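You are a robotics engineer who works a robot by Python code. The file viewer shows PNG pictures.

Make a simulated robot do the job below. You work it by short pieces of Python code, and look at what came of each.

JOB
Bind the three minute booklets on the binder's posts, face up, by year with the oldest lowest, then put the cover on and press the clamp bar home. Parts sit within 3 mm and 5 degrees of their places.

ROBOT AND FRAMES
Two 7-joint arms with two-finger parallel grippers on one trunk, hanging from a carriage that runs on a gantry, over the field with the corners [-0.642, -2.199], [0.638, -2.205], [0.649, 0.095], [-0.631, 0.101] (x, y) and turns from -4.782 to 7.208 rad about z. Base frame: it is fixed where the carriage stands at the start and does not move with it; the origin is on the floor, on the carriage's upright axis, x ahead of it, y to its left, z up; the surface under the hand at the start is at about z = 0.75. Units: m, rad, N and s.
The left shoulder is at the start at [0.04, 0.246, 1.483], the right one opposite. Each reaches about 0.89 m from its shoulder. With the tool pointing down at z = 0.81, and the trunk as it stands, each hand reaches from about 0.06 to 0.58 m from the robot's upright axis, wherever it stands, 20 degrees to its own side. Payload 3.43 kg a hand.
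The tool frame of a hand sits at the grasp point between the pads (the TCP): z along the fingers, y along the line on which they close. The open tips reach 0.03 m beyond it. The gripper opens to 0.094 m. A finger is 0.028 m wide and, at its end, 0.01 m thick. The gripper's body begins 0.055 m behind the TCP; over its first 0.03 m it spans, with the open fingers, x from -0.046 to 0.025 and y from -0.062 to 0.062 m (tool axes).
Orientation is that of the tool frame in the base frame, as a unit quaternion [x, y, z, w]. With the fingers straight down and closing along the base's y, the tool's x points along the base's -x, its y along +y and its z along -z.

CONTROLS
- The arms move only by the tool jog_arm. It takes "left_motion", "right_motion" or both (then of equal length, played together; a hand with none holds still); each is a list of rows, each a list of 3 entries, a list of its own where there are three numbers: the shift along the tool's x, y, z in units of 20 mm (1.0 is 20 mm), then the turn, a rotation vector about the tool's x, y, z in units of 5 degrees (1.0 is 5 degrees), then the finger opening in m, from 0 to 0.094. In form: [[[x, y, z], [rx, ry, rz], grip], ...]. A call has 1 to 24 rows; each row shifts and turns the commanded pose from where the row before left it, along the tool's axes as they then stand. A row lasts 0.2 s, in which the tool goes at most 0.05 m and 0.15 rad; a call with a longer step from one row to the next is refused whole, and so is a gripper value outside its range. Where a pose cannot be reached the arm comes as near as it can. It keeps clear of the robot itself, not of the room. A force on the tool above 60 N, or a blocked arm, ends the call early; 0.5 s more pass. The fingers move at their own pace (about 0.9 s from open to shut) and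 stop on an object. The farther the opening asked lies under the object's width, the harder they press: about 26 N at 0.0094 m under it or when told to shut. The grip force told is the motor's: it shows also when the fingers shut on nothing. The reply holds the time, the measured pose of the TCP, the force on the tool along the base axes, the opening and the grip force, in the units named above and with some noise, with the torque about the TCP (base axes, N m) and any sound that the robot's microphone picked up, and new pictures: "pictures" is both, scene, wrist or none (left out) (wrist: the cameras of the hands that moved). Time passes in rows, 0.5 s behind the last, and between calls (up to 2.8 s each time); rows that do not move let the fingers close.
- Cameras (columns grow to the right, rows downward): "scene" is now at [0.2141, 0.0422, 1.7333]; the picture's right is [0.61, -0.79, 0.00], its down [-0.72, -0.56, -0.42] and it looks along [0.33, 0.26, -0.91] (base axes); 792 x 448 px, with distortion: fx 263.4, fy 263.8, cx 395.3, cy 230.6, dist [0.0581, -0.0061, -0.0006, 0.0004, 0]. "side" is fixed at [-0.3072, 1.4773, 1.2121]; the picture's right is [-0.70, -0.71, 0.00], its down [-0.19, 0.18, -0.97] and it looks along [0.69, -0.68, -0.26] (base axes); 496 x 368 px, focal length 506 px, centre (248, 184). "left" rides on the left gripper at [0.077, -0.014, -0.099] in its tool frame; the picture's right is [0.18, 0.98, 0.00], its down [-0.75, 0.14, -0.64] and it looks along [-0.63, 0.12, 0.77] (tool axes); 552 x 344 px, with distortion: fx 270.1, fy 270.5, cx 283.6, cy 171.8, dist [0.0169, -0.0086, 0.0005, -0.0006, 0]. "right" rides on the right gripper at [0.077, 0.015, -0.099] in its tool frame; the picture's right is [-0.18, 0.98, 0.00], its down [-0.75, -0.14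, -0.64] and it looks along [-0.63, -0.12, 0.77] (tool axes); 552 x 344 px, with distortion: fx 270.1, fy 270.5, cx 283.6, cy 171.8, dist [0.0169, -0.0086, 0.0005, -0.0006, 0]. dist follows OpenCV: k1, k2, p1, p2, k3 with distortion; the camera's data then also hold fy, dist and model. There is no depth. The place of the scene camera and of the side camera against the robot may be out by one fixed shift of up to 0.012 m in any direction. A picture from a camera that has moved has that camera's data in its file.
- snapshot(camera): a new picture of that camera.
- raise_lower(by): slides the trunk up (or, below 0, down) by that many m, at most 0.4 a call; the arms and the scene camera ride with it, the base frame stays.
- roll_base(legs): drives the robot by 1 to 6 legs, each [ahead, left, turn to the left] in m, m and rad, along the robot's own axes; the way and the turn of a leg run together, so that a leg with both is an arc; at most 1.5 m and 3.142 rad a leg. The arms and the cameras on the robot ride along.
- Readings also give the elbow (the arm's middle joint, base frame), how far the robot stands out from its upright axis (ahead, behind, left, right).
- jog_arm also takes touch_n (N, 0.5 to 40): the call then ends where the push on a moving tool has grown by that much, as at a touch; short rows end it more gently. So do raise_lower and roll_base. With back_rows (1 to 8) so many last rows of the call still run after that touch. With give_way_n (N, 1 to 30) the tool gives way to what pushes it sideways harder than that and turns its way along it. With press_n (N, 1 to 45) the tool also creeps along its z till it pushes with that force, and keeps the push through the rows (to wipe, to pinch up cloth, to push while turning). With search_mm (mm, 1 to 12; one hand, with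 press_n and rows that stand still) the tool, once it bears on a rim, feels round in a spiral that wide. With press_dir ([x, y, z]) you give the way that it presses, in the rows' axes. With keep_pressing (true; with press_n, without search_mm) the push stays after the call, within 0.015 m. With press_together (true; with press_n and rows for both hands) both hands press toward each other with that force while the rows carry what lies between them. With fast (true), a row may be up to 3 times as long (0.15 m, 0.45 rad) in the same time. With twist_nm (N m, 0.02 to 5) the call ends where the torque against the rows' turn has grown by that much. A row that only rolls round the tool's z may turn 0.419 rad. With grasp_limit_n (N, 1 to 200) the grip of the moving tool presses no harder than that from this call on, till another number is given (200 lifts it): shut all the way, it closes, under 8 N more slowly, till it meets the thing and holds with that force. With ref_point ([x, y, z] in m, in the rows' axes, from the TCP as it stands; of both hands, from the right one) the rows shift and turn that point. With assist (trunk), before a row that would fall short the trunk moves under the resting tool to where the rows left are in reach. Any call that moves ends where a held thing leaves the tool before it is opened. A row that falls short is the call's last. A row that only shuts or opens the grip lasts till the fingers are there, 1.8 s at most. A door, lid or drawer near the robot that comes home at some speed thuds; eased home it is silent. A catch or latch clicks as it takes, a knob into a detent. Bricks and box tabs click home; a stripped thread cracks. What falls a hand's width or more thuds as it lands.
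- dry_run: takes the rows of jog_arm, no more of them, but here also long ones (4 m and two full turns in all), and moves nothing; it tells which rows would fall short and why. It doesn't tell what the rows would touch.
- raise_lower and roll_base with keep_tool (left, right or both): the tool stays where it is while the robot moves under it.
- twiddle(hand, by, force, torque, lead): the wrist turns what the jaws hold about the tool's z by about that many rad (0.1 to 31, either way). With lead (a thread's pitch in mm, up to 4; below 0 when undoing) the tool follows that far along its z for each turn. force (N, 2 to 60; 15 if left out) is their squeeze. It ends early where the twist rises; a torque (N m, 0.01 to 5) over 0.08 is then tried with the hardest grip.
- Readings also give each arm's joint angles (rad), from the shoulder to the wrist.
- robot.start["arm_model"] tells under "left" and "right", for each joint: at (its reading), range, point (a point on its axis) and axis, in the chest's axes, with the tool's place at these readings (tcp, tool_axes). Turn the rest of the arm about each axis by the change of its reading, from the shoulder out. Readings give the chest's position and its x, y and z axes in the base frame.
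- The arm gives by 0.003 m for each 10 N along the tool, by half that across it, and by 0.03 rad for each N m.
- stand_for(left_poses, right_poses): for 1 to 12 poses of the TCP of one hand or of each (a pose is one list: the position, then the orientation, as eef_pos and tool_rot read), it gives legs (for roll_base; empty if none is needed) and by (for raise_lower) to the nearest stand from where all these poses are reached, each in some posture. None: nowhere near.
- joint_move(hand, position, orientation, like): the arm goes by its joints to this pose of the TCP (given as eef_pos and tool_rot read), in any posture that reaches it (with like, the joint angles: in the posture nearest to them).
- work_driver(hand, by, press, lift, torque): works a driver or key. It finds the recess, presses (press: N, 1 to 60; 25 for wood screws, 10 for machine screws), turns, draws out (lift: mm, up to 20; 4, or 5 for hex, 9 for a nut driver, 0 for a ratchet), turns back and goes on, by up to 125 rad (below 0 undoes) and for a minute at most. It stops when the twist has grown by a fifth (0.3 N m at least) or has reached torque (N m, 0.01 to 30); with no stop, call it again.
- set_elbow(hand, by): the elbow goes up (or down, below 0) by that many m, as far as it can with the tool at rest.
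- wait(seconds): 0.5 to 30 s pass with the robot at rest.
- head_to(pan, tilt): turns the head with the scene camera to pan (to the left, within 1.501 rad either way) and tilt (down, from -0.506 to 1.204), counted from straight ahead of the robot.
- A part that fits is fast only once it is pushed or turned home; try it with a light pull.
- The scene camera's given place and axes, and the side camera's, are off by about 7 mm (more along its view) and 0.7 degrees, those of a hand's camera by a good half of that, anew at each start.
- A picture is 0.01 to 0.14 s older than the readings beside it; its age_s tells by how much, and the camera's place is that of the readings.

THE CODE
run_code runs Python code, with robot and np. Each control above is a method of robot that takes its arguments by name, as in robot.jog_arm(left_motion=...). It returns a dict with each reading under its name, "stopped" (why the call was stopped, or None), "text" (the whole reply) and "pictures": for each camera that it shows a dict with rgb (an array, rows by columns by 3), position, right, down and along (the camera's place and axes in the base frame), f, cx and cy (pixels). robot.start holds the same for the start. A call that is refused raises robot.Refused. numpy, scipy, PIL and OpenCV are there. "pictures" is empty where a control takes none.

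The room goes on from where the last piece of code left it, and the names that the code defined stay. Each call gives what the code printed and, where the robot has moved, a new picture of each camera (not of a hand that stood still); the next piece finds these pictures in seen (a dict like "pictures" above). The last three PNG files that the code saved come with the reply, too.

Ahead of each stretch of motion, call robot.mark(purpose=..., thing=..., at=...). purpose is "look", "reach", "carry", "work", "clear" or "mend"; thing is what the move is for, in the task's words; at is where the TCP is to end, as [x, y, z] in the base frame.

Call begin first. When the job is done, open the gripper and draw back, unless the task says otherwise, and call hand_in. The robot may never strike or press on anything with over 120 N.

Request:
begin()

```text
The code runs in /workdir/runs/start0.
time_s: 0.0
left_eef_pos: [0.2476, 0.3025, 1.0177]
left_tool_rot: [0.0, 1.0, 0.0, 0.0]
left_contact_force: [-0.6, 0.0, -0.3]
left_ft_torque: [0.02, 0.01, -0.01]
left_width: 0.0941
left_gripper_force: 0.0
left_joint angles: [-0.532, -0.037, 0.138, 2.276, 0.22, -1.747, -0.354]
left_elbow: [-0.1052, 0.2384, 1.1745]
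right_eef_pos: [0.3893, 0.0419, 0.9166]
right_tool_rot: [0.0, 1.0, 0.0, 0.0]
right_contact_force: [0.1, -0.1, -0.1]
right_ft_torque: [-0.01, 0.0, 0.02]
right_width: 0.0941
right_gripper_force: 0.1
right_joint angles: [0.145, -0.119, -0.684, 1.337, 0.014, -1.524, 0.679]
right_elbow: [0.1127, -0.185, 1.1557]
trunk travel left (down, up): [-0.636, 0.145]
robot x, y, heading: [-0.0003, -0.0007, 0.001]
stands out: [0.444, 0.173, 0.365, 0.31]
chest position: [0.0001, 0.0018, 1.4822]
chest axes: [[1.0, 0.0, 0.0], [0.0, 1.0, 0.0], [0.0, 0.0, 1.0]]
head pan, tilt: [0.661, 1.141]
at 0 s; pictures: scene, right, left, side
```

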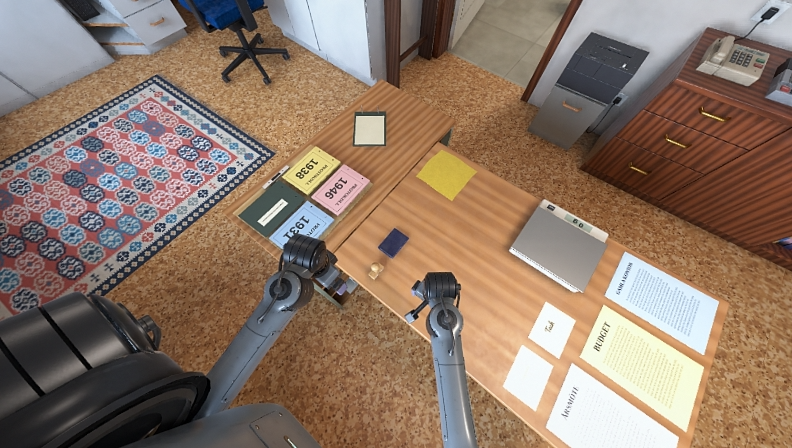

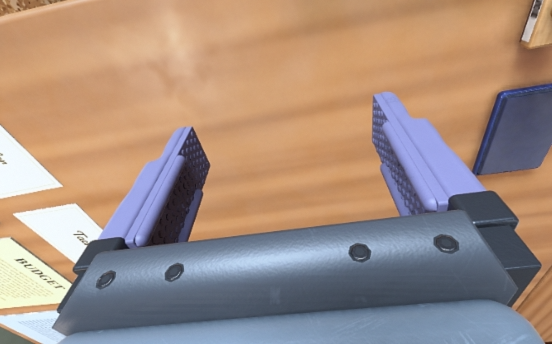

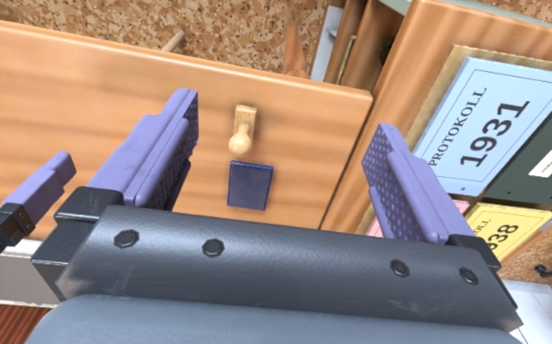

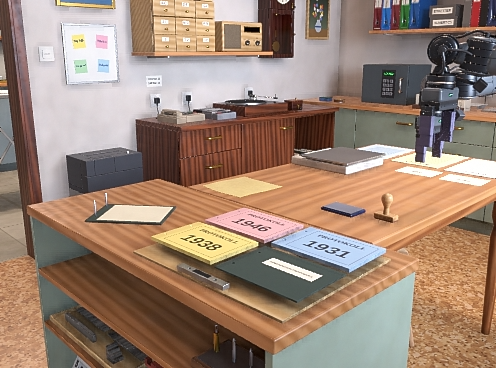

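```python
import cv2, json
from PIL import Image
def save(im,name): Image.fromarray(im).save(name)
def crop(p,x0,y0,x1,y1,s,name):
    im=p['rgb'] if isinstance(p,dict) else p
    c=cv2.resize(im[y0:y1,x0:x1],None,fx=s,fy=s,interpolation=cv2.INTER_CUBIC); save(c,name)
S=robot.start
print(S.keys())
for k,p in S['pictures'].items():
    print(k,{a:(b if a!='rgb' else b.shape) for a,b in p.items()})
crop(S['pictures']['scene'],220,80,460,280,5,'a.png')
crop(S['pictures']['side'],60,180,420,330,4,'b.png')
print(S['arm_model'])
```

```text
dict_keys(['stopped', 'text', 'time_s', 'left_eef_pos', 'left_tool_rot', 'left_contact_force', 'left_ft_torque', 'left_width', 'left_gripper_force', 'left_joint angles', 'left_elbow', 'right_eef_pos', 'right_tool_rot', 'right_contact_force', 'right_ft_torque', 'right_width', 'right_gripper_force', 'right_joint angles', 'right_elbow', 'trunk travel left (down, up)', 'robot x, y, heading', 'stands out', 'chest position', 'chest axes', 'head pan, tilt', 'pictures', 'arm_model'])
scene {'position': array([0.2141, 0.0422, 1.7333]), 'right': array([ 0.6148, -0.7887,  0.    ]), 'down': array([-0.7171, -0.559 , -0.4162]), 'along': array([ 0.3282,  0.2559, -0.9093]), 'f': 263.4, 'cx': 395.3, 'cy': 230.6, 'fy': 263.8, 'dist': array([ 0.0581, -0.0061, -0.0006,  0.0004,  0.    ]), 'model': 'radial', 'age_s': 0.015, 'rgb': (448, 792, 3)}
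right {'position': array([0.3115, 0.056 , 1.0165]), 'right': array([ 1.823e-01,  9.832e-01, -5.000e-04]), 'down': array([ 0.7537, -0.1395,  0.6422]), 'along': array([ 0.6315, -0.1174, -0.7665]), 'f': 270.1, 'cx': 283.6, 'cy': 171.8, 'fy': 270.5, 'dist': array([ 0.0169, -0.0086,  0.0005, -0.0006,  0.    ]), 'model': 'radial', 'age_s': 0.018, 'rgb': (344, 552, 3)}
left {'position': array([0.1736, 0.2878, 1.1162]), 'right': array([-0.1846,  0.9828, -0.0021]), 'down': array([0.7535, 0.1428, 0.6419]), 'along': array([ 0.6311,  0.1169, -0.7668]), 'f': 270.1, 'cx': 283.6, 'cy': 171.8, 'fy': 270.5, 'dist': array([ 0.0169, -0.0086,  0.0005, -0.0006,  0.    ]), 'model': 'radial', 'age_s': 0.048, 'rgb': (344, 552, 3)}
side {'position': array([-0.3072,  1.4773,  1.2121]), 'right': array([-0.7007, -0.7135,  0.    ]), 'down': array([-0.1866,  0.1833, -0.9652]), 'along': array([ 0.6886, -0.6763, -0.2616]), 'f': 505.5, 'cx': 248.0, 'cy': 184.0, 'age_s': 0.079, 'rgb': (368, 496, 3)}
{'left': {'at': [-0.53198, -0.03718, 0.1384, 2.27521, 0.21974, -1.7476, -0.35465], 'range': [[-1.15192, 2.96706], [-0.40143, 2.56563], [-2.56563, 2.56563], [0.03491, 2.51327], [-1.46608, 1.46608], [-2.00713, 2.00713], [-3.00197, 3.00197]], 'point': [[0.04, 0.1732, 0.0], [0.04, 0.2462, 0.0], [-0.0115, 0.2424, -0.0875], [-0.1051, 0.2379, -0.3076], [0.1765, 0.2764, -0.2898], [0.2487, 0.3031, -0.2761], [0.2487, 0.3031, -0.3311]], 'axis': [[0.0, -1.0, 0.0], [0.8618, 0.0, -0.5072], [0.5068, 0.0371, 0.8613], [0.1375, -0.9898, -0.0383], [-0.1649, -0.061, 0.9844], [0.3471, -0.9378, 0.0], [-0.0001, 0.0, 1.0]], 'slides': [False, False, False, False, False, False, False], 'tcp': [0.2487, 0.3031, -0.4661], 'tool_axes': [[-1.0, 0.0001, -0.0001], [0.0001, 1.0, 0.0], [0.0001, 0.0, -1.0]]}, 'right': {'at': [0.14469, -0.11868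, -0.68382, 1.3364, 0.01379, -1.52315, 0.67858], 'range': [[-1.15192, 2.96706], [-0.40143, 2.56563], [-2.56563, 2.56563], [0.03491, 2.51327], [-1.46608, 1.46608], [-2.00713, 2.00713], [-3.00197, 3.00197]], 'point': [[0.04, -0.1732, 0.0], [0.04, -0.2462, 0.0], [0.0546, -0.2342, -0.0999], [0.1122, -0.1865, -0.3271], [0.3286, -0.007, -0.3718], [0.3894, 0.0421, -0.3755], [0.3894, 0.042, -0.4305]], 'axis': [[0.0, -1.0, 0.0], [-0.9896, 0.0, -0.1442], [0.1432, 0.1183, -0.9826], [0.6384, -0.7697, 0.0003], [-0.0364, -0.0306, -0.9989], [0.6278, -0.7784, 0.001], [0.0007, -0.0007, -1.0]], 'slides': [False, False, False, False, False, False, False], 'tcp': [0.3895, 0.0419, -0.5655], 'tool_axes': [[-1.0, -0.0002, -0.0007], [-0.0002, 1.0, -0.0007], [0.0007, -0.0007, -1.0]]}}
at 0 s; pictures: a.png, b.png
```

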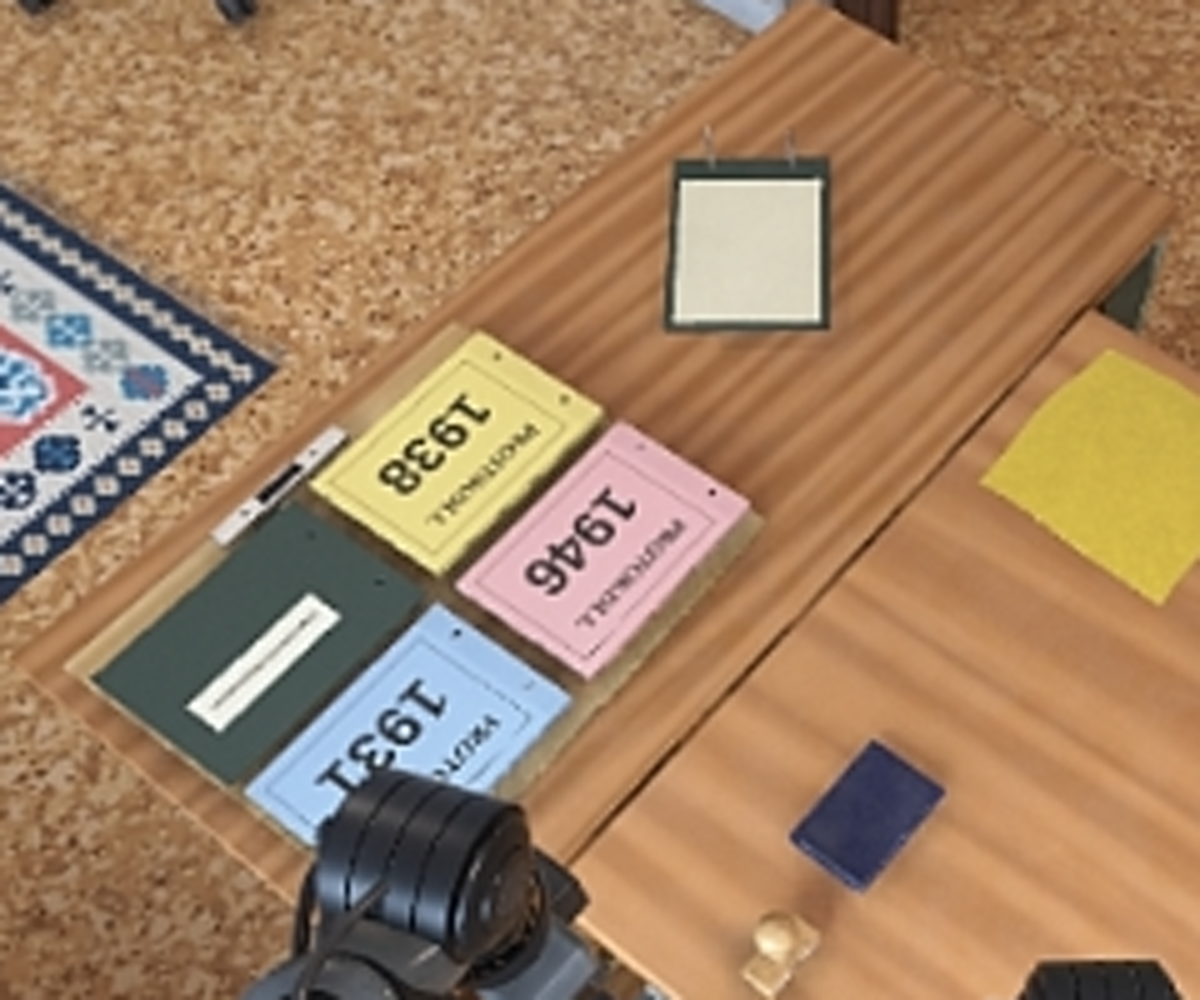

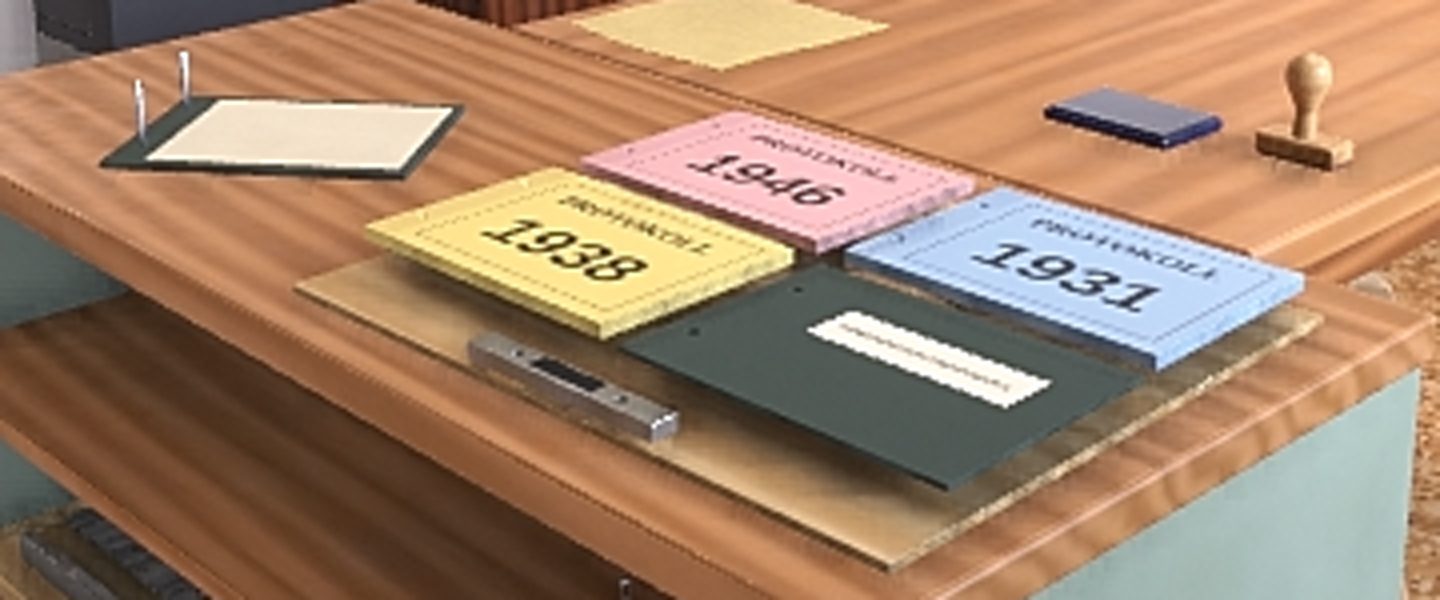

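```python
from scipy.spatial.transform import Rotation as R
np.set_printoptions(precision=4,suppress=True,linewidth=160)
def camK(p):
    K=np.array([[p['f'],0,p['cx']],[0,p.get('fy',p['f']),p['cy']],[0,0,1.]])
    d=np.array(p.get('dist',np.zeros(5)),float)
    return K,d
def camR(p): return np.array([p['right'],p['down'],p['along']],float).T
def ray(p,uv):
    K,d=camK(p)
    n=cv2.undistortPoints(np.array([[uv]],float),K,d)[0,0]
    v=camR(p)@np.array([n[0],n[1],1.]); return np.array(p['position'],float),v/np.linalg.norm(v)
def onz(p,uv,z):
    o,v=ray(p,uv); return o+v*(z-o[2])/v[2]
def proj(p,X):
    K,d=camK(p); X=np.atleast_2d(np.array(X,float))
    c=(X-np.array(p['position']))@camR(p)
    return cv2.projectPoints(c,np.zeros(3),np.zeros(3),K,d)[0][:,0]
def tri(*obs):
    A=np.zeros((3,3));b=np.zeros(3);rs=[ray(p,uv) for p,uv in obs]
    for o,v in rs:
        M=np.eye(3)-np.outer(v,v);A+=M;b+=M@o
    X=np.linalg.solve(A,b)
    return X,[float(np.linalg.norm(np.cross(X-o,v))) for o,v in rs]
sc=S['pictures']['scene'];sd=S['pictures']['side']
a=lambda x,y:(220+(x+.5)/5-.5,80+(y+.5)/5-.5)
b=lambda x,y:(60+(x+.5)/4-.5,180+(y+.5)/4-.5)
pts={'y_far_left':((480,333),(365,226)),'y_far_r':((603,410),(558,168)),'y_near_r':((438,572),(795,253)),'y_near_l':((310,481),(603,324)),
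'p_far_l':((620,421),(582,160)),'p_far_r':((752,503),(735,110)),'p_near_r':((588,678),(975,178)),'p_near_l':((455,583),(817,243)),
'b_far_l':((438,603),(846,251)),'b_far_r':((571,697),(998,187)),'b_near_l':((245,795),(1158,355)),
'c_far_l':((298,503),(620,347)),'c_near_l':((91,679),(946,487)),'c_near_r':((225,784),(1143,374)),
'tray_near_l':((66,665),(890,565)),'tray_far_l':((452,323),(296,288)),
'bind_1':((676,158),(100,163)),'bind_2':((830,156),(190,97)),'bind_3':((830,329),(465,105)),'bind_4':((665,329),(405,176)),
'post1_top':((708,127),(139,80)),'post2_top':((792,130),(184,53)),'post1_bot':((712,165),(142,143)),'post2_bot':((792,165),(186,102)),
'bar_far':((340,432),(478,335)),'bar_near':((217,538),(668,415)),
'cab_far_l':((812,0),(-10,85)),}
for k,(u,v) in pts.items():
    X,e=tri((sc,a(*u)),(sd,b(*v))); print(k,X,np.round(e,4))
```

```text
y_far_left [0.6627 0.8545 0.7819] [0.0058 0.0058]
y_far_r [0.6661 0.7064 0.782 ] [0.0076 0.0076]
y_near_r [0.457  0.7016 0.7806] [0.0071 0.0071]
y_near_l [0.4533 0.8495 0.784 ] [0.0075 0.0075]
p_far_l [0.6663 0.6862 0.7824] [0.0076 0.0076]
p_far_r [0.6735 0.5397 0.7811] [0.0065 0.0065]
p_near_r [0.4607 0.5343 0.7825] [0.0061 0.0061]
p_near_l [0.4579 0.6825 0.7812] [0.0071 0.0071]
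b_far_l [0.4361 0.6802 0.7813] [0.0063 0.0063]
b_far_r [0.4408 0.5346 0.7811] [0.0052 0.0052]
b_near_l [0.2252 0.6734 0.7814] [0.0044 0.0044]
c_far_l [0.4357 0.8504 0.7751] [0.0049 0.0049]
c_near_l [0.218  0.8482 0.777 ] [0.0054 0.0054]
c_near_r [0.2213 0.6934 0.7793] [0.0054 0.0054]
tray_near_l [0.2138 0.8903 0.7575] [0.0059 0.0059]
tray_far_l [0.6654 0.9031 0.7569] [0.0074 0.0074]
bind_1 [0.9548 0.8775 0.7565] [0.0083 0.0083]
bind_2 [1.0505 0.7558 0.7571] [0.0098 0.0098]
bind_3 [0.8813 0.6207 0.7565] [0.007 0.007]
bind_4 [0.785  0.7431 0.7557] [0.0076 0.0076]
post1_top [0.9668 0.8376 0.8054] [0.0085 0.0085]
post2_top [1.0175 0.7745 0.8017] [0.0083 0.0083]
post1_bot [0.9669 0.8398 0.7597] [0.009 0.009]
post2_bot [1.0155 0.7762 0.7634] [0.007 0.007]
bar_far [0.5122 0.8843 0.7682] [0.0048 0.0048]
bar_near [0.369  0.879  0.7706] [0.0063 0.0063]
cab_far_l [1.167  0.8697 0.7807] [0.0277 0.0277]
at 0 s; pictures: none, as the robot has not moved
```

```python
def snap(cam,n=1):
    ims=[]
    for i in range(n):
        r=robot.snapshot(camera=cam); p=r['pictures'][cam]; ims.append(p['rgb'].astype(np.float32))
    p=dict(p); p['rgb']=np.clip(np.mean(ims,0)+.5,0,255).astype(np.uint8); p['std']=np.std(ims,0).mean(); return p
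sd=snap('side',8); sc=snap('scene',8); lf0=snap('left',8); rt0=snap('right',8)
print(sd['std'],sc['std'],lf0['std'])
r=robot.snapshot(camera='side'); print(r['text'])
crop(sd,390,10,496,180,6,'a.png')
crop(sd,130,205,400,330,6,'b.png')
crop(lf0,352,0,552,300,4,'c.png')
```

```text
0.6944184 0.6895029 6.751888
taken
at 0 s; pictures: a.png, b.png, c.png
```

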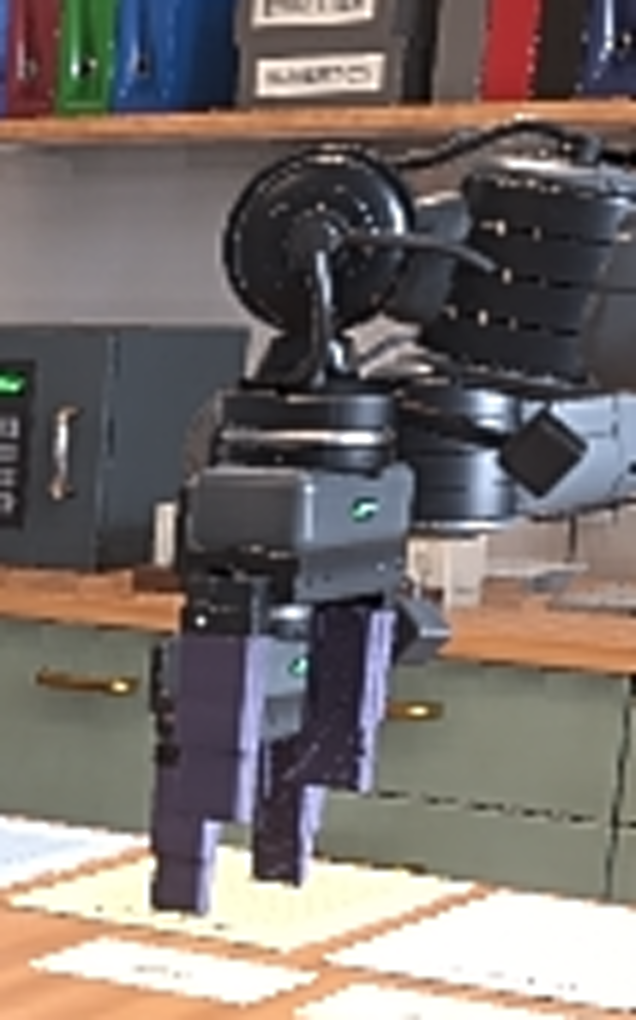

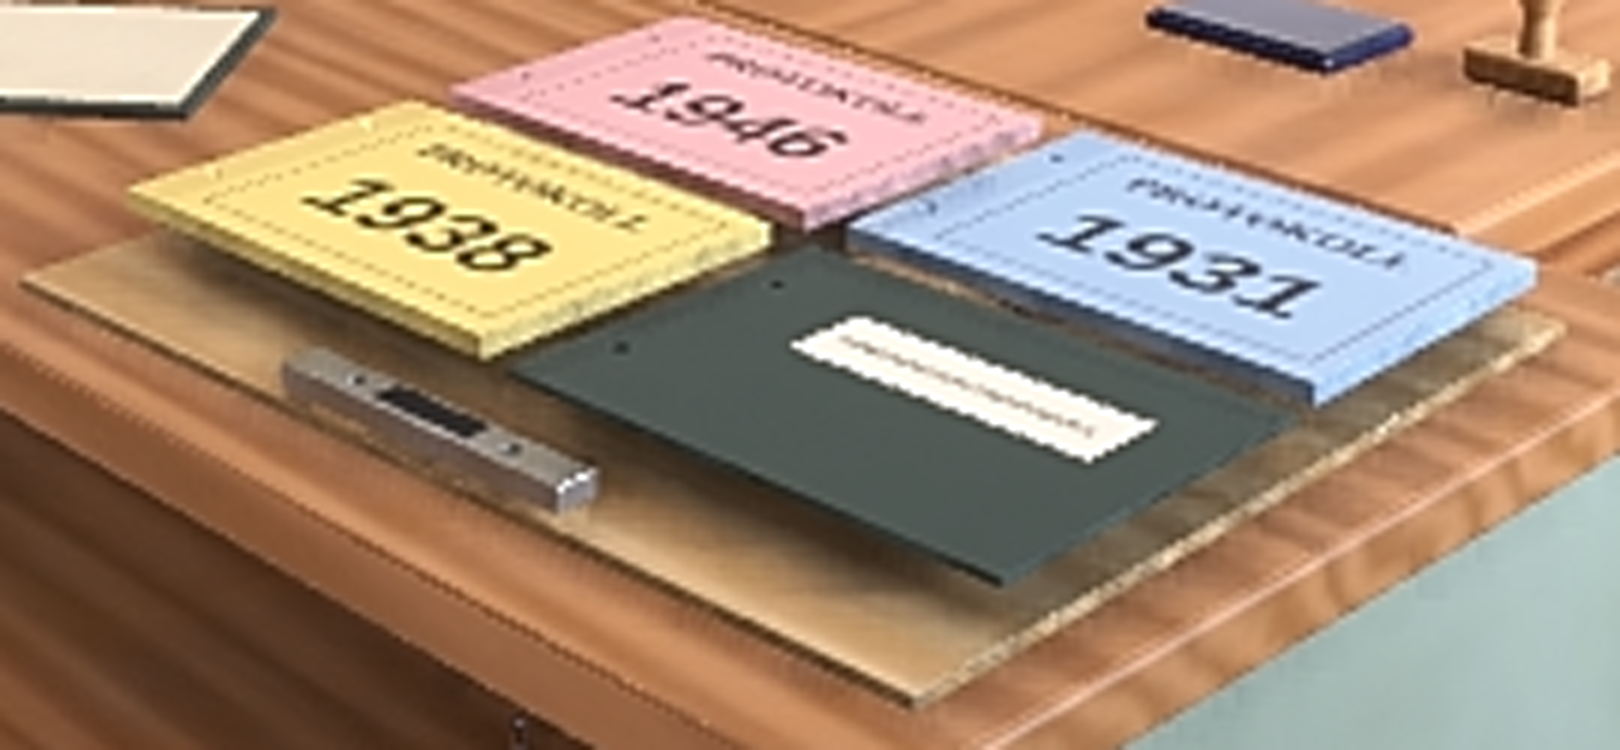

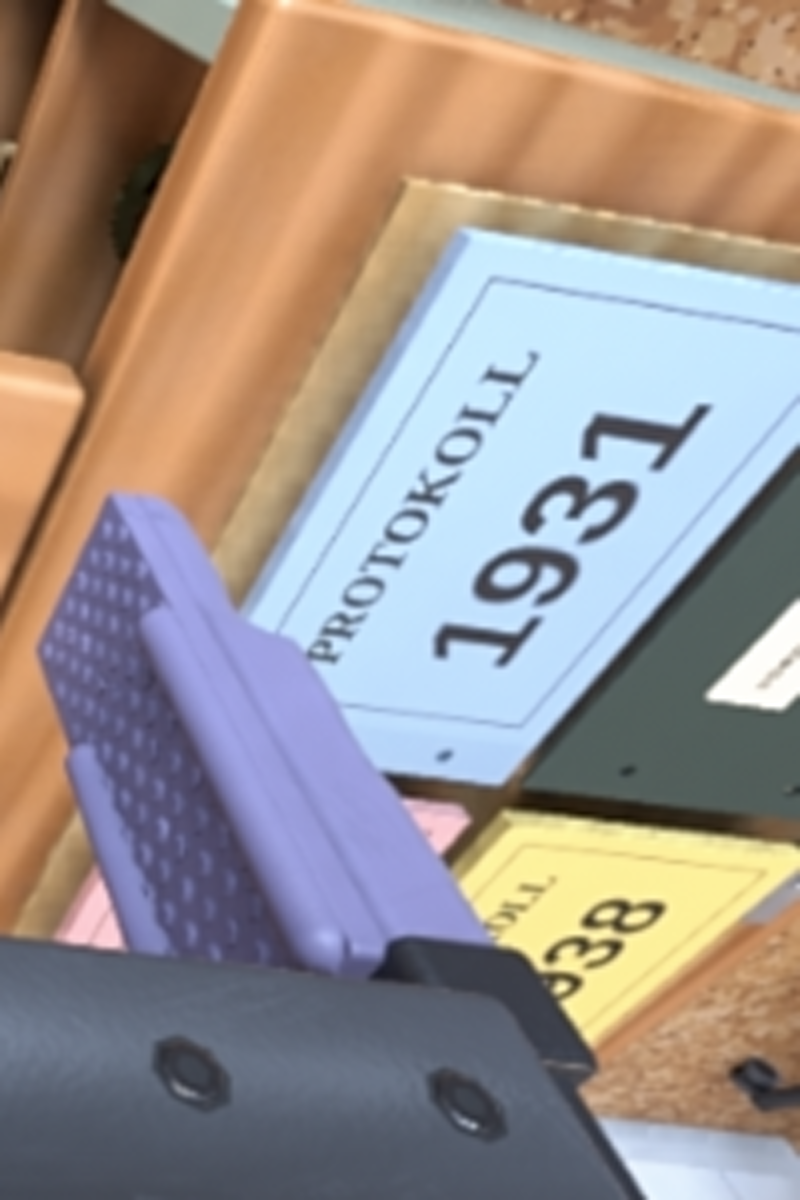

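```python
crop(lf0,0,60,552,344,3,'a.png')
crop(rt0,0,60,552,344,3,'b.png')
for k,uv in {'cab_near_l':(272,343),'cab_near_r':(416,259),'cab_far_l':(27,206),'cab_far_r':(155,179),'desk_corner':(374,243)}.items():
    print(k,onz(sd,uv,0.748))
for k,uv in {'cab_near_l':a(10,660),'cab_far_l':a(815,0),'cab_far_r':a(1180,205),'desk_corner':a(560,880),'desk_far':a(1090,310),'stamp':a(780,965),'pad':a(868,815),'tray_far_r':a(768,518)}.items():
    print(k,onz(sc,uv,0.75))
c=lambda x,y:(352+(x+.5)/4-.5,(y+.5)/4-.5)
print(onz(lf0,c(245,0),0.75),onz(lf0,c(403,180),0.756),onz(lf0,c(472,229),0.782))
print(tri((lf0,c(472,229)),(sd,b(1305,275))))
print(tri((lf0,c(403,180)),(sd,b(1324,316))))
```

```text
cab_near_l [0.1827 0.9415 0.748 ]
cab_near_r [0.1835 0.4613 0.748 ]
cab_far_l [1.2013 0.9325 0.748 ]
cab_far_r [1.2015 0.4704 0.748 ]
desk_corner [0.3031 0.4446 0.748 ]
cab_near_l [0.1941 0.9401 0.75  ]
cab_far_l [1.2359 0.9264 0.75  ]
cab_far_r [1.2294 0.4522 0.75  ]
desk_corner [0.3305 0.4497 0.75  ]
desk_far [1.0644 0.4474 0.75  ]
stamp [0.3837 0.2699 0.75  ]
pad [0.522 0.293 0.75 ]
tray_far_r [0.6915 0.5395 0.75  ]
[0.1943 0.442  0.75  ] [0.2289 0.5107 0.756 ] [0.2335 0.5224 0.782 ]
(array([0.2305, 0.522 , 0.7796]), [0.003616081325643589, 0.0036160813256437413])
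(array([0.2249, 0.5098, 0.7533]), [0.004722573254835559, 0.004722573254835513])
at 0 s; pictures: a.png, b.png
```

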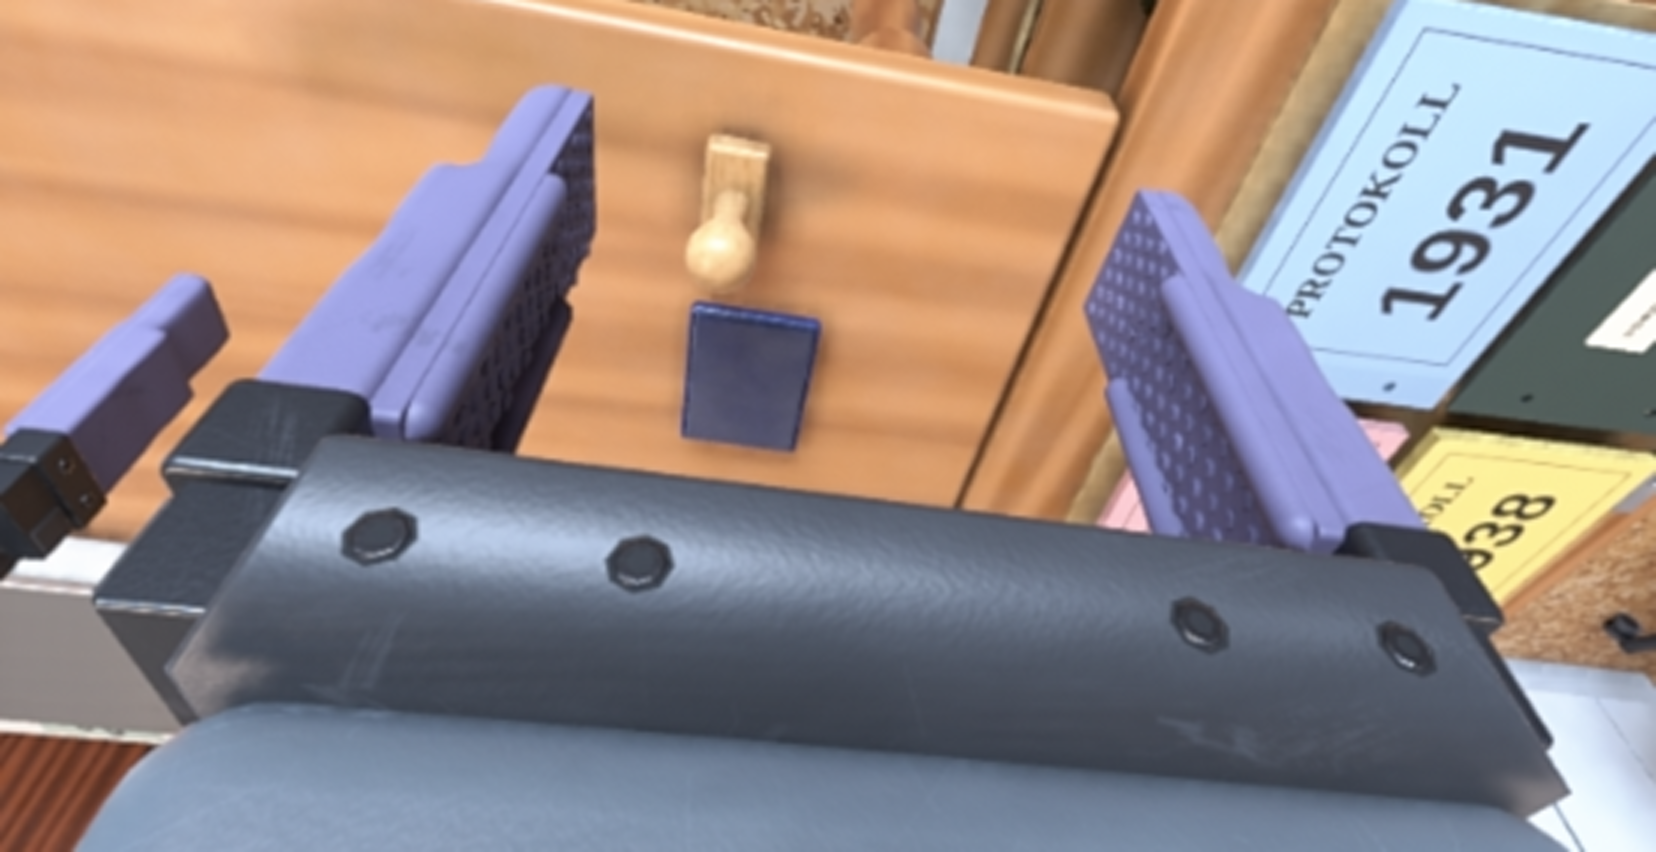

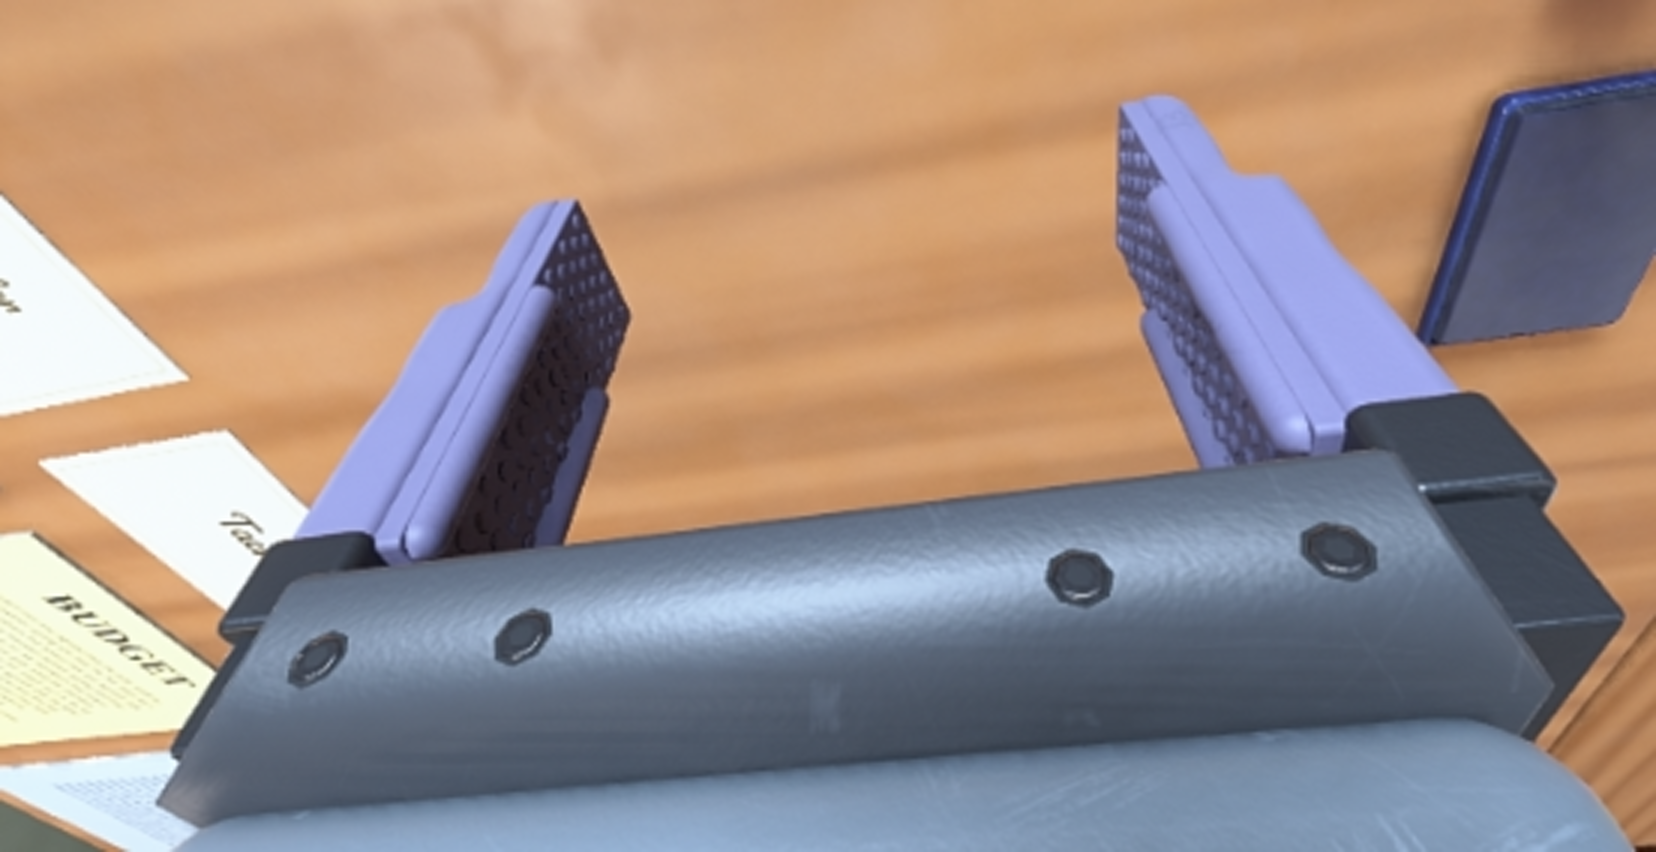

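```python
def tool_cam(p,pos,quat):
    Rt=R.from_quat(quat).as_matrix(); q=dict(p)
    q['position']=Rt.T@(np.array(p['position'])-np.array(pos))
    for k in('right','down','along'): q[k]=Rt.T@np.array(p[k])
    return q
print(S['left_eef_pos'],S['left_tool_rot'],S['right_eef_pos'],S['right_tool_rot'])
Lc=tool_cam(lf0,S['left_eef_pos'],S['left_tool_rot']);Rc=tool_cam(rt0,S['right_eef_pos'],S['right_tool_rot'])
for q in(Lc,Rc): print(q['position'],q['right'],q['down'],q['along'])
print(lf0['position'],S['pictures']['left']['position'])
Lc['position']=np.array([.077,-.014,-.099]);Rc['position']=np.array([.077,.015,-.099])
g=lambda x,y:((x+.5)/3-.5,60+(y+.5)/3-.5)
def onx(p,uv,x):
    o,v=ray(p,uv); return o+v*(x-o[0])/v[0]
for k,(u,v) in {'tip_in-':((592,94),(577,200)),'tip_in+':((1140,191),(1120,105)),'tip_in-far':((596,232),(631,318)),'tip_in+far':((1085,307),(1116,245)),'tip_out-':((530,90),(532,208)),'step-':((432,168),(443,308)),'step+':((1277,300),(1281,178)),
 'base-':((258,378),(298,535)),'body-':((322,437),(295,580)),'body+':((1432,568),(1390,450)),'body-b':((166,665),(157,803)),'body+b':((1570,793),(1553,685)),'screw1':((380,535),(318,658)),'screw4':((1406,646),(1338,550)),'car-':((95,603),(172,752)),'car+':((1552,742),(1622,618)),'blk-':((163,467),(220,628)),'rib-':((553,176),(543,287))}.items():
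    X,e=tri((Lc,g(*u)),(Rc,g(*v))); print(k,X,np.round(e,4),' x=.014:',onx(Lc,g(*u),.014),onx(Rc,g(*v),.014))
```

```text
[0.2476, 0.3025, 1.0177] [0.0, 1.0, 0.0, 0.0] [0.3893, 0.0419, 0.9166] [0.0, 1.0, 0.0, 0.0]
[ 0.074  -0.0147 -0.0985] [0.1846 0.9828 0.0021] [-0.7535  0.1428 -0.6419] [-0.6311  0.1169  0.7668]
[ 0.0778  0.0141 -0.0999] [-0.1823  0.9832  0.0005] [-0.7537 -0.1395 -0.6422] [-0.6315 -0.1174  0.7665]
[0.1736 0.2878 1.1162] [0.1736 0.2878 1.1162]
tip_in- [ 0.016  -0.0448  0.0238] [0.0012 0.0012]  x=.014: [ 0.014  -0.0464  0.0305] [ 0.014  -0.0456  0.0252]
tip_in+ [0.0176 0.0461 0.021 ] [0.0008 0.0008]  x=.014: [0.014  0.0504 0.0301] [0.014  0.0476 0.0263]
tip_in-far [-0.0097 -0.0444  0.023 ] [0.0013 0.0013]  x=.014: [ 0.014  -0.0364 -0.0088] [ 0.014  -0.0276 -0.0119]
tip_in+far [-0.007   0.0455  0.0194] [0.0013 0.0013]  x=.014: [ 0.014   0.0311 -0.0086] [ 0.014   0.0377 -0.0118]
tip_out- [ 0.0126 -0.0561  0.0293] [0.0007 0.0007]  x=.014: [ 0.014  -0.0557  0.0281] [ 0.014  -0.0539  0.025 ]
step- [ 0.0145 -0.0595 -0.0018] [0.0007 0.0007]  x=.014: [ 0.014  -0.0603  0.0002] [ 0.014  -0.0594 -0.0023]
step+ [ 0.0174  0.0595 -0.0059] [0.0009 0.0009]  x=.014: [0.014  0.0646 0.0012] [ 0.014   0.0615 -0.0023]
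base- [ 0.0145 -0.0595 -0.0429] [0.0007 0.0007]  x=.014: [ 0.014  -0.0603 -0.0415] [ 0.014  -0.0596 -0.0433]
body- [ 0.0242 -0.0453 -0.0568] [0.0006 0.0006]  x=.014: [ 0.014  -0.0516 -0.0477] [ 0.014  -0.0564 -0.0495]
body+ [ 0.0279  0.0446 -0.0594] [0.0006 0.0006]  x=.014: [ 0.014   0.0617 -0.0472] [ 0.014   0.0527 -0.0492]
body-b [ 0.0244 -0.0452 -0.0751] [0.0006 0.0006]  x=.014: [ 0.014  -0.0516 -0.0696] [ 0.014  -0.0567 -0.0711]
body+b [ 0.0276  0.0448 -0.0766] [0.0004 0.0004]  x=.014: [ 0.014   0.0612 -0.0699] [ 0.014   0.0529 -0.071 ]
screw1 [ 0.0256 -0.0371 -0.0657] [0.0006 0.0006]  x=.014: [ 0.014  -0.0425 -0.0573] [ 0.014  -0.0485 -0.059 ]
screw4 [ 0.0279  0.0378 -0.067 ] [0.0005 0.0005]  x=.014: [ 0.014   0.0528 -0.0572] [ 0.014   0.0441 -0.0588]
car- [ 0.0142 -0.0585 -0.0663] [0.0006 0.0006]  x=.014: [ 0.014  -0.0589 -0.0655] [ 0.014  -0.0584 -0.0668]
car+ [ 0.0183  0.0572 -0.0683] [0.0005 0.0005]  x=.014: [ 0.014   0.0628 -0.0654] [ 0.014   0.0602 -0.0666]
blk- [ 0.0158 -0.0602 -0.0549] [0.0006 0.0006]  x=.014: [ 0.014  -0.0618 -0.0529] [ 0.014  -0.0619 -0.0544]
rib- [ 0.0142 -0.0446  0.0008] [0.001 0.001]  x=.014: [ 0.014  -0.0452  0.0032] [ 0.014  -0.0439 -0.0008]
at 0 s; pictures: none, as the robot has not moved
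```

```python
from scipy.optimize import least_squares
AM=S['arm_model']
def rotv(ax,t):
    x,y,z=ax;K=np.array([[0,-z,y],[z,0,-x],[-y,x,0]]);return np.eye(3)+np.sin(t)*K+(1-np.cos(t))*K@K
def fk(hand,q):
    m=AM[hand];Rm=np.eye(3);t=np.zeros(3);P=[];A=[]
    for i in range(7):
        p=np.array(m['point'][i]);ax=np.array(m['axis'][i]);ax=ax/np.linalg.norm(ax)
        P.append(Rm@p+t);A.append(Rm@ax)
        Ri=rotv(ax,q[i]-m['at'][i]); t=t+Rm@(p-Ri@p); Rm=Rm@Ri
    return Rm@np.array(m['tcp'])+t,Rm@np.array(m['tool_axes']).T,np.array(P),np.array(A)
def Rz(t): return rotv((0,0,1),t)
def ik(hand,stand,pos,Rt,q0,w=0.01):
    x,y,h,z=stand; Rb=Rz(h); p=Rb.T@(np.array(pos)-[x,y,z]); Rr=Rb.T@Rt
    lo,hi=np.array(AM[hand]['range']).T; mid=(lo+hi)/2; half=(hi-lo)/2
    q=np.clip(np.array(q0,float),lo+.01,hi-.01)
    for it in range(120):
        t,Rm,P,A=fk(hand,q)
        e=np.r_[p-t,0.3*R.from_matrix(Rr@Rm.T).as_rotvec()]
        J=np.vstack([np.cross(A,t-P).T,0.3*A.T])
        Ji=J.T@np.linalg.inv(J@J.T+1e-4*np.eye(6))
        u=(q-mid)/half
        dq=Ji@e+(np.eye(7)-np.linalg.pinv(J)@J)@(-0.3*u**3/half)*(it<100)
        n=np.abs(dq).max(); dq*=min(1,0.25/max(n,1e-9))
        q=np.clip(q+dq,lo,hi)
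        if n<1e-4: break
    t,Rm,P,A=fk(hand,q)
    return q,np.linalg.norm(e),np.min(np.minimum(q-lo,hi-q)),P@Rb.T+[x,y,z],A@Rb.T
D=np.pi/180
def side_R(yaw,tilt,yup):
    z=np.array([np.cos(yaw)*np.cos(tilt),np.sin(yaw)*np.cos(tilt),-np.sin(tilt)])
    up=np.array([np.cos(yaw)*np.sin(tilt),np.sin(yaw)*np.sin(tilt),np.cos(tilt)])
    y=up*yup; return np.array([np.cross(y,z),y,z]).T
def down_R(yaw): return Rz(yaw)@np.diag([-1.,1,-1])
qL=np.array(AM['left']['at']);qR=np.array(AM['right']['at'])
def Lposes(s): return [('pre31',(0.15,0.598,0.81),side_R(2*D,8*D,s)),('precov',(0.15,0.77,0.81),side_R(1*D,8*D,s)),('p38',(0.46,0.775,0.82),side_R(1*D,15*D,s)),('p46',(0.46,0.61,0.815),side_R(1*D,7*D,s)),('place',(0.845,0.69,0.80),side_R(38.5*D,11*D,s))]
for stand in [(0.45,0.095,60*D,1.25),(0.5,0.095,75*D,1.22),(0.55,0.095,90*D,1.2),(0.4,0.095,90*D,1.2),(0.35,0.095,45*D,1.25)]:
  for s in(1,-1):
    q=qL;print(stand,s)
    for n,p,Rt in Lposes(s):
        q,e,m,P,A=ik('left',stand,p,Rt,q);print('  ',n,np.round(q,2),round(e,4),round(m,2),'elb',P[3].round(2),'j5',P[4].round(3))
```

```text
(0.45, 0.095, 1.0471975511965976, 1.25) 1
   pre31 [-0.52  1.17 -0.18  1.17 -0.5   1.35 -1.3 ] 0.0 0.63 elb [-0.03  0.37  1.12] j5 [-0.044  0.571  0.912]
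   precov [ 0.63  0.82 -1.23  0.06  0.01  1.85 -0.71] 0.0224 0.02 elb [0.14 0.5  1.05] j5 [0.003 0.701 0.9  ]
   p38 [ 0.84  0.52 -2.34  0.15  1.38  0.64  0.71] 0.0 0.08 elb [0.23 0.51 1.03] j5 [0.209 0.735 0.856]
   p46 [-1.15 -0.4  -2.57  0.03  1.47  0.43  3.  ] 1.1625 0.0 elb [ 0.24 -0.07  1.15] j5 [ 0.209 -0.326  1.025]
   place [-1.15 -0.4  -2.57  0.03  1.47  0.73  3.  ] 1.33 0.0 elb [ 0.24 -0.07  1.15] j5 [ 0.209 -0.326  1.025]
(0.45, 0.095, 1.0471975511965976, 1.25) -1
   pre31 [ 0.58  0.23  1.87  1.21  0.09 -2.01 -0.98] 0.2043 0.0 elb [0.25 0.45 0.97] j5 [0.006 0.563 0.875]
   precov [ 0.7   0.65  1.87  0.28 -0.   -2.01 -0.71] 0.0205 0.0 elb [0.14 0.5  1.05] j5 [0.013 0.703 0.893]
   p38 [ 0.91 -0.09  1.51  0.94  0.55 -1.86 -1.04] 0.0 0.15 elb [0.39 0.49 1.04] j5 [0.315 0.734 0.926]
   p46 [ 0.89 -0.4   1.86  1.56  0.1  -2.01 -0.91] 0.1002 0.0 elb [0.47 0.41 1.04] j5 [0.292 0.577 0.889]
   place [ 1.2  -0.4   2.57  0.75 -0.35 -0.74 -0.96] 0.1711 0.0 elb [0.5  0.44 1.11] j5 [0.594 0.596 0.888]
(0.5, 0.095, 1.3089969389957472, 1.22) 1
   pre31 [ 0.98  0.52  2.57  0.82 -0.96 -2.01 -3.  ] 0.3191 0.0 elb [0.15 0.46 1.04] j5 [-0.028  0.537  0.834]
   precov [ 0.93  0.44  1.68  0.39  0.   -2.01 -3.  ] 0.2118 0.0 elb [0.17 0.47 1.04] j5 [0.028 0.676 0.907]
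   p38 [ 0.9   0.08  1.52  0.3  -0.93 -1.56 -2.83] 0.0 0.17 elb [0.29 0.47 1.01] j5 [0.271 0.697 0.846]
   p46 [ 0.65  0.11  1.7   0.17 -1.47 -1.55 -1.58] 0.3109 0.0 elb [0.26 0.41 0.95] j5 [0.256 0.582 0.728]
   place [ 0.72 -0.22 -1.12  0.59  0.24  0.06 -0.92] 0.0 0.18 elb [0.43 0.39 0.98] j5 [0.641 0.524 0.855]
(0.5, 0.095, 1.3089969389957472, 1.22) -1
   pre31 [ 0.71  0.18  1.62  1.07  0.1  -2.01 -0.89] 0.1832 0.0 elb [0.24 0.43 0.97] j5 [0.009 0.559 0.872]
   precov [ 0.89  0.6   1.63  0.07  0.   -1.89 -0.63] 0.0459 0.04 elb [0.12 0.45 1.05] j5 [0.017 0.67  0.904]
   p38 [-1.15  2.57  0.44  0.03 -0.05 -2.01  2.17] 1.0758 0.0 elb [0.18 0.51 1.31] j5 [0.073 0.751 1.425]
   p46 [-1.15  1.61 -1.4   0.03  1.47 -2.01 -3.  ] 1.1818 0.0 elb [-0.06  0.27  1.21] j5 [-0.325  0.373  1.225]
   place [-1.15  1.62 -1.34  0.03  1.47 -2.01 -3.  ] 1.4227 0.0 elb [-0.06  0.28  1.21] j5 [-0.323  0.38   1.227]
(0.55, 0.095, 1.5707963267948966, 1.2) 1
   pre31 [ 0.8   0.53  1.91  0.03 -0.81 -2.01 -3.  ] 0.0645 0.0 elb [0.11 0.33 1.  ] j5 [-0.017  0.515  0.825]
   precov [ 1.02  0.43  1.5   0.03 -0.04 -1.89 -3.  ] 0.2255 0.0 elb [0.14 0.39 1.05] j5 [0.038 0.616 0.907]
   p38 [ 1.04 -0.1   1.35  0.29 -0.17 -1.61 -3.  ] 0.146 0.0 elb [0.31 0.43 1.03] j5 [0.287 0.681 0.897]
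   p46 [ 1.16 -0.4   2.26  1.15 -1.03 -2.01 -3.  ] 0.1525 0.0 elb [0.41 0.42 1.05] j5 [0.297 0.55  0.828]
   place [ 0.72 -0.39 -1.08  0.5   0.05  0.15 -1.07] 0.0 0.02 elb [0.46 0.35 0.98] j5 [0.645 0.524 0.861]
(0.55, 0.095, 1.5707963267948966, 1.2) -1
   pre31 [ 0.82  0.29  1.05  0.52  0.63 -2.01 -1.31] 0.1324 0.0 elb [0.18 0.38 0.99] j5 [0.013 0.579 0.885]
   precov [ 1.04  0.42  1.47  0.03 -0.   -1.89 -0.57] 0.0948 0.0 elb [0.14 0.39 1.05] j5 [0.038 0.621 0.915]
   p38 [ 1.08  0.08 -1.82  0.07  0.17  1.43 -3.  ] 0.1478 0.0 elb [0.31 0.43 1.03] j5 [0.274 0.681 0.901]
   p46 [-1.15 -0.4  -2.57  0.03  1.47  0.39  3.  ] 1.0316 0.0 elb [ 0.45 -0.15  1.1 ] j5 [ 0.552 -0.39   0.975]
   place [-1.15 -0.4  -2.57  0.03  1.47  0.24  3.  ] 1.0337 0.0 elb [ 0.45 -0.15  1.1 ] j5 [ 0.552 -0.39   0.975]
(0.4, 0.095, 1.5707963267948966, 1.2) 1
   pre31 [ 1.13 -0.06  2.3   1.02 -0.95 -2.01 -3.  ] 0.2292 0.0 elb [0.15 0.43 1.04] j5 [-0.003  0.54   0.824]
   precov [ 1.04  0.2   1.51  0.11 -0.07 -1.78 -3.  ] 0.2025 0.0 elb [0.06 0.42 1.04] j5 [-0.002  0.657  0.895]
   p38 [ 1.04 -0.35  1.35  0.37 -0.03 -1.44 -3.  ] 0.1468 0.0 elb [0.24 0.42 1.04] j5 [0.271 0.674 0.91 ]
   p46 [ 1.17 -0.4   2.34  1.15 -1.34 -2.01 -2.9 ] 0.2447 0.0 elb [0.27 0.42 1.06] j5 [0.16  0.541 0.82 ]
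   place [ 0.84 -0.4  -0.53  0.05  0.01  0.24 -1.61] 0.2954 0.0 elb [0.3  0.38 1.02] j5 [0.404 0.569 0.829]
(0.4, 0.095, 1.5707963267948966, 1.2) -1
   pre31 [ 0.8  -0.27  1.38  1.19  0.14 -2.01 -0.8 ] 0.1308 0.0 elb [0.21 0.38 0.97] j5 [0.012 0.553 0.871]
   precov [ 1.03  0.07  1.47  0.36  0.   -1.89 -0.55] 0.047 0.12 elb [0.1  0.42 1.03] j5 [0.007 0.659 0.896]
   p38 [ 1.09 -0.21  1.34  0.07  0.   -1.29 -0.42] 0.0254 0.04 elb [0.19 0.44 1.05] j5 [0.262 0.68  0.918]
   p46 [ 2.97  2.57  1.62  0.03 -1.47 -0.17 -2.01] 1.2497 0.0 elb [-0.    0.08  0.9 ] j5 [-0.177  0.044  0.68 ]
   place [ 2.97  2.57  1.62  0.03 -1.47 -0.18 -2.04] 1.6068 0.0 elb [-0.    0.08  0.9 ] j5 [-0.177  0.044  0.68 ]
(0.35, 0.095, 0.7853981633974483, 1.25) 1
   pre31 [-0.93  0.83  0.4   1.4  -0.74  1.12 -1.46] 0.0 0.22 elb [-0.09  0.37  1.1 ] j5 [-0.061  0.583  0.911]
   precov [-0.2   1.1  -0.38  0.78 -0.17  1.46 -0.9 ] 0.0 0.55 elb [-0.01  0.51  1.08] j5 [-0.038  0.718  0.898]
   p38 [ 0.29  0.98 -0.67  1.19 -0.28  0.68 -0.84] 0.0 1.16 elb [0.07 0.55 1.06] j5 [0.228 0.738 0.92 ]
   p46 [-0.02  1.08 -0.86  1.65  0.31  0.52 -0.74] 0.0 0.86 elb [0.01 0.51 1.07] j5 [0.208 0.577 0.872]
   place [ 0.78 -0.23 -0.02  0.27  0.1   0.33 -1.67] 0.0 0.17 elb [0.44 0.42 1.04] j5 [0.644 0.534 0.875]
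(0.35, 0.095, 0.7853981633974483, 1.25) -1
   pre31 [ 0.56  0.18  2.11  1.48  0.08 -2.01 -1.02] 0.2361 0.0 elb [0.26 0.47 0.96] j5 [0.001 0.565 0.877]
   precov [ 0.59  0.52  1.87  0.73  0.4  -2.01 -1.09] 0.0797 0.0 elb [0.17 0.54 1.01] j5 [0.013 0.739 0.885]
   p38 [ 0.92 -0.09  1.66  1.15  0.56 -1.87 -1.05] 0.0 0.13 elb [0.4  0.49 1.04] j5 [0.316 0.736 0.926]
   p46 [ 1.01 -0.4   2.11  1.66  0.08 -2.01 -0.96] 0.0477 0.0 elb [0.47 0.41 1.07] j5 [0.316 0.571 0.887]
   place [ 0.96 -0.27  2.57  0.1  -0.33 -0.42 -1.17] 0.0518 0.0 elb [0.44 0.43 1.04] j5 [0.651 0.532 0.883]
at 0 s; pictures: none, as the robot has not moved
```

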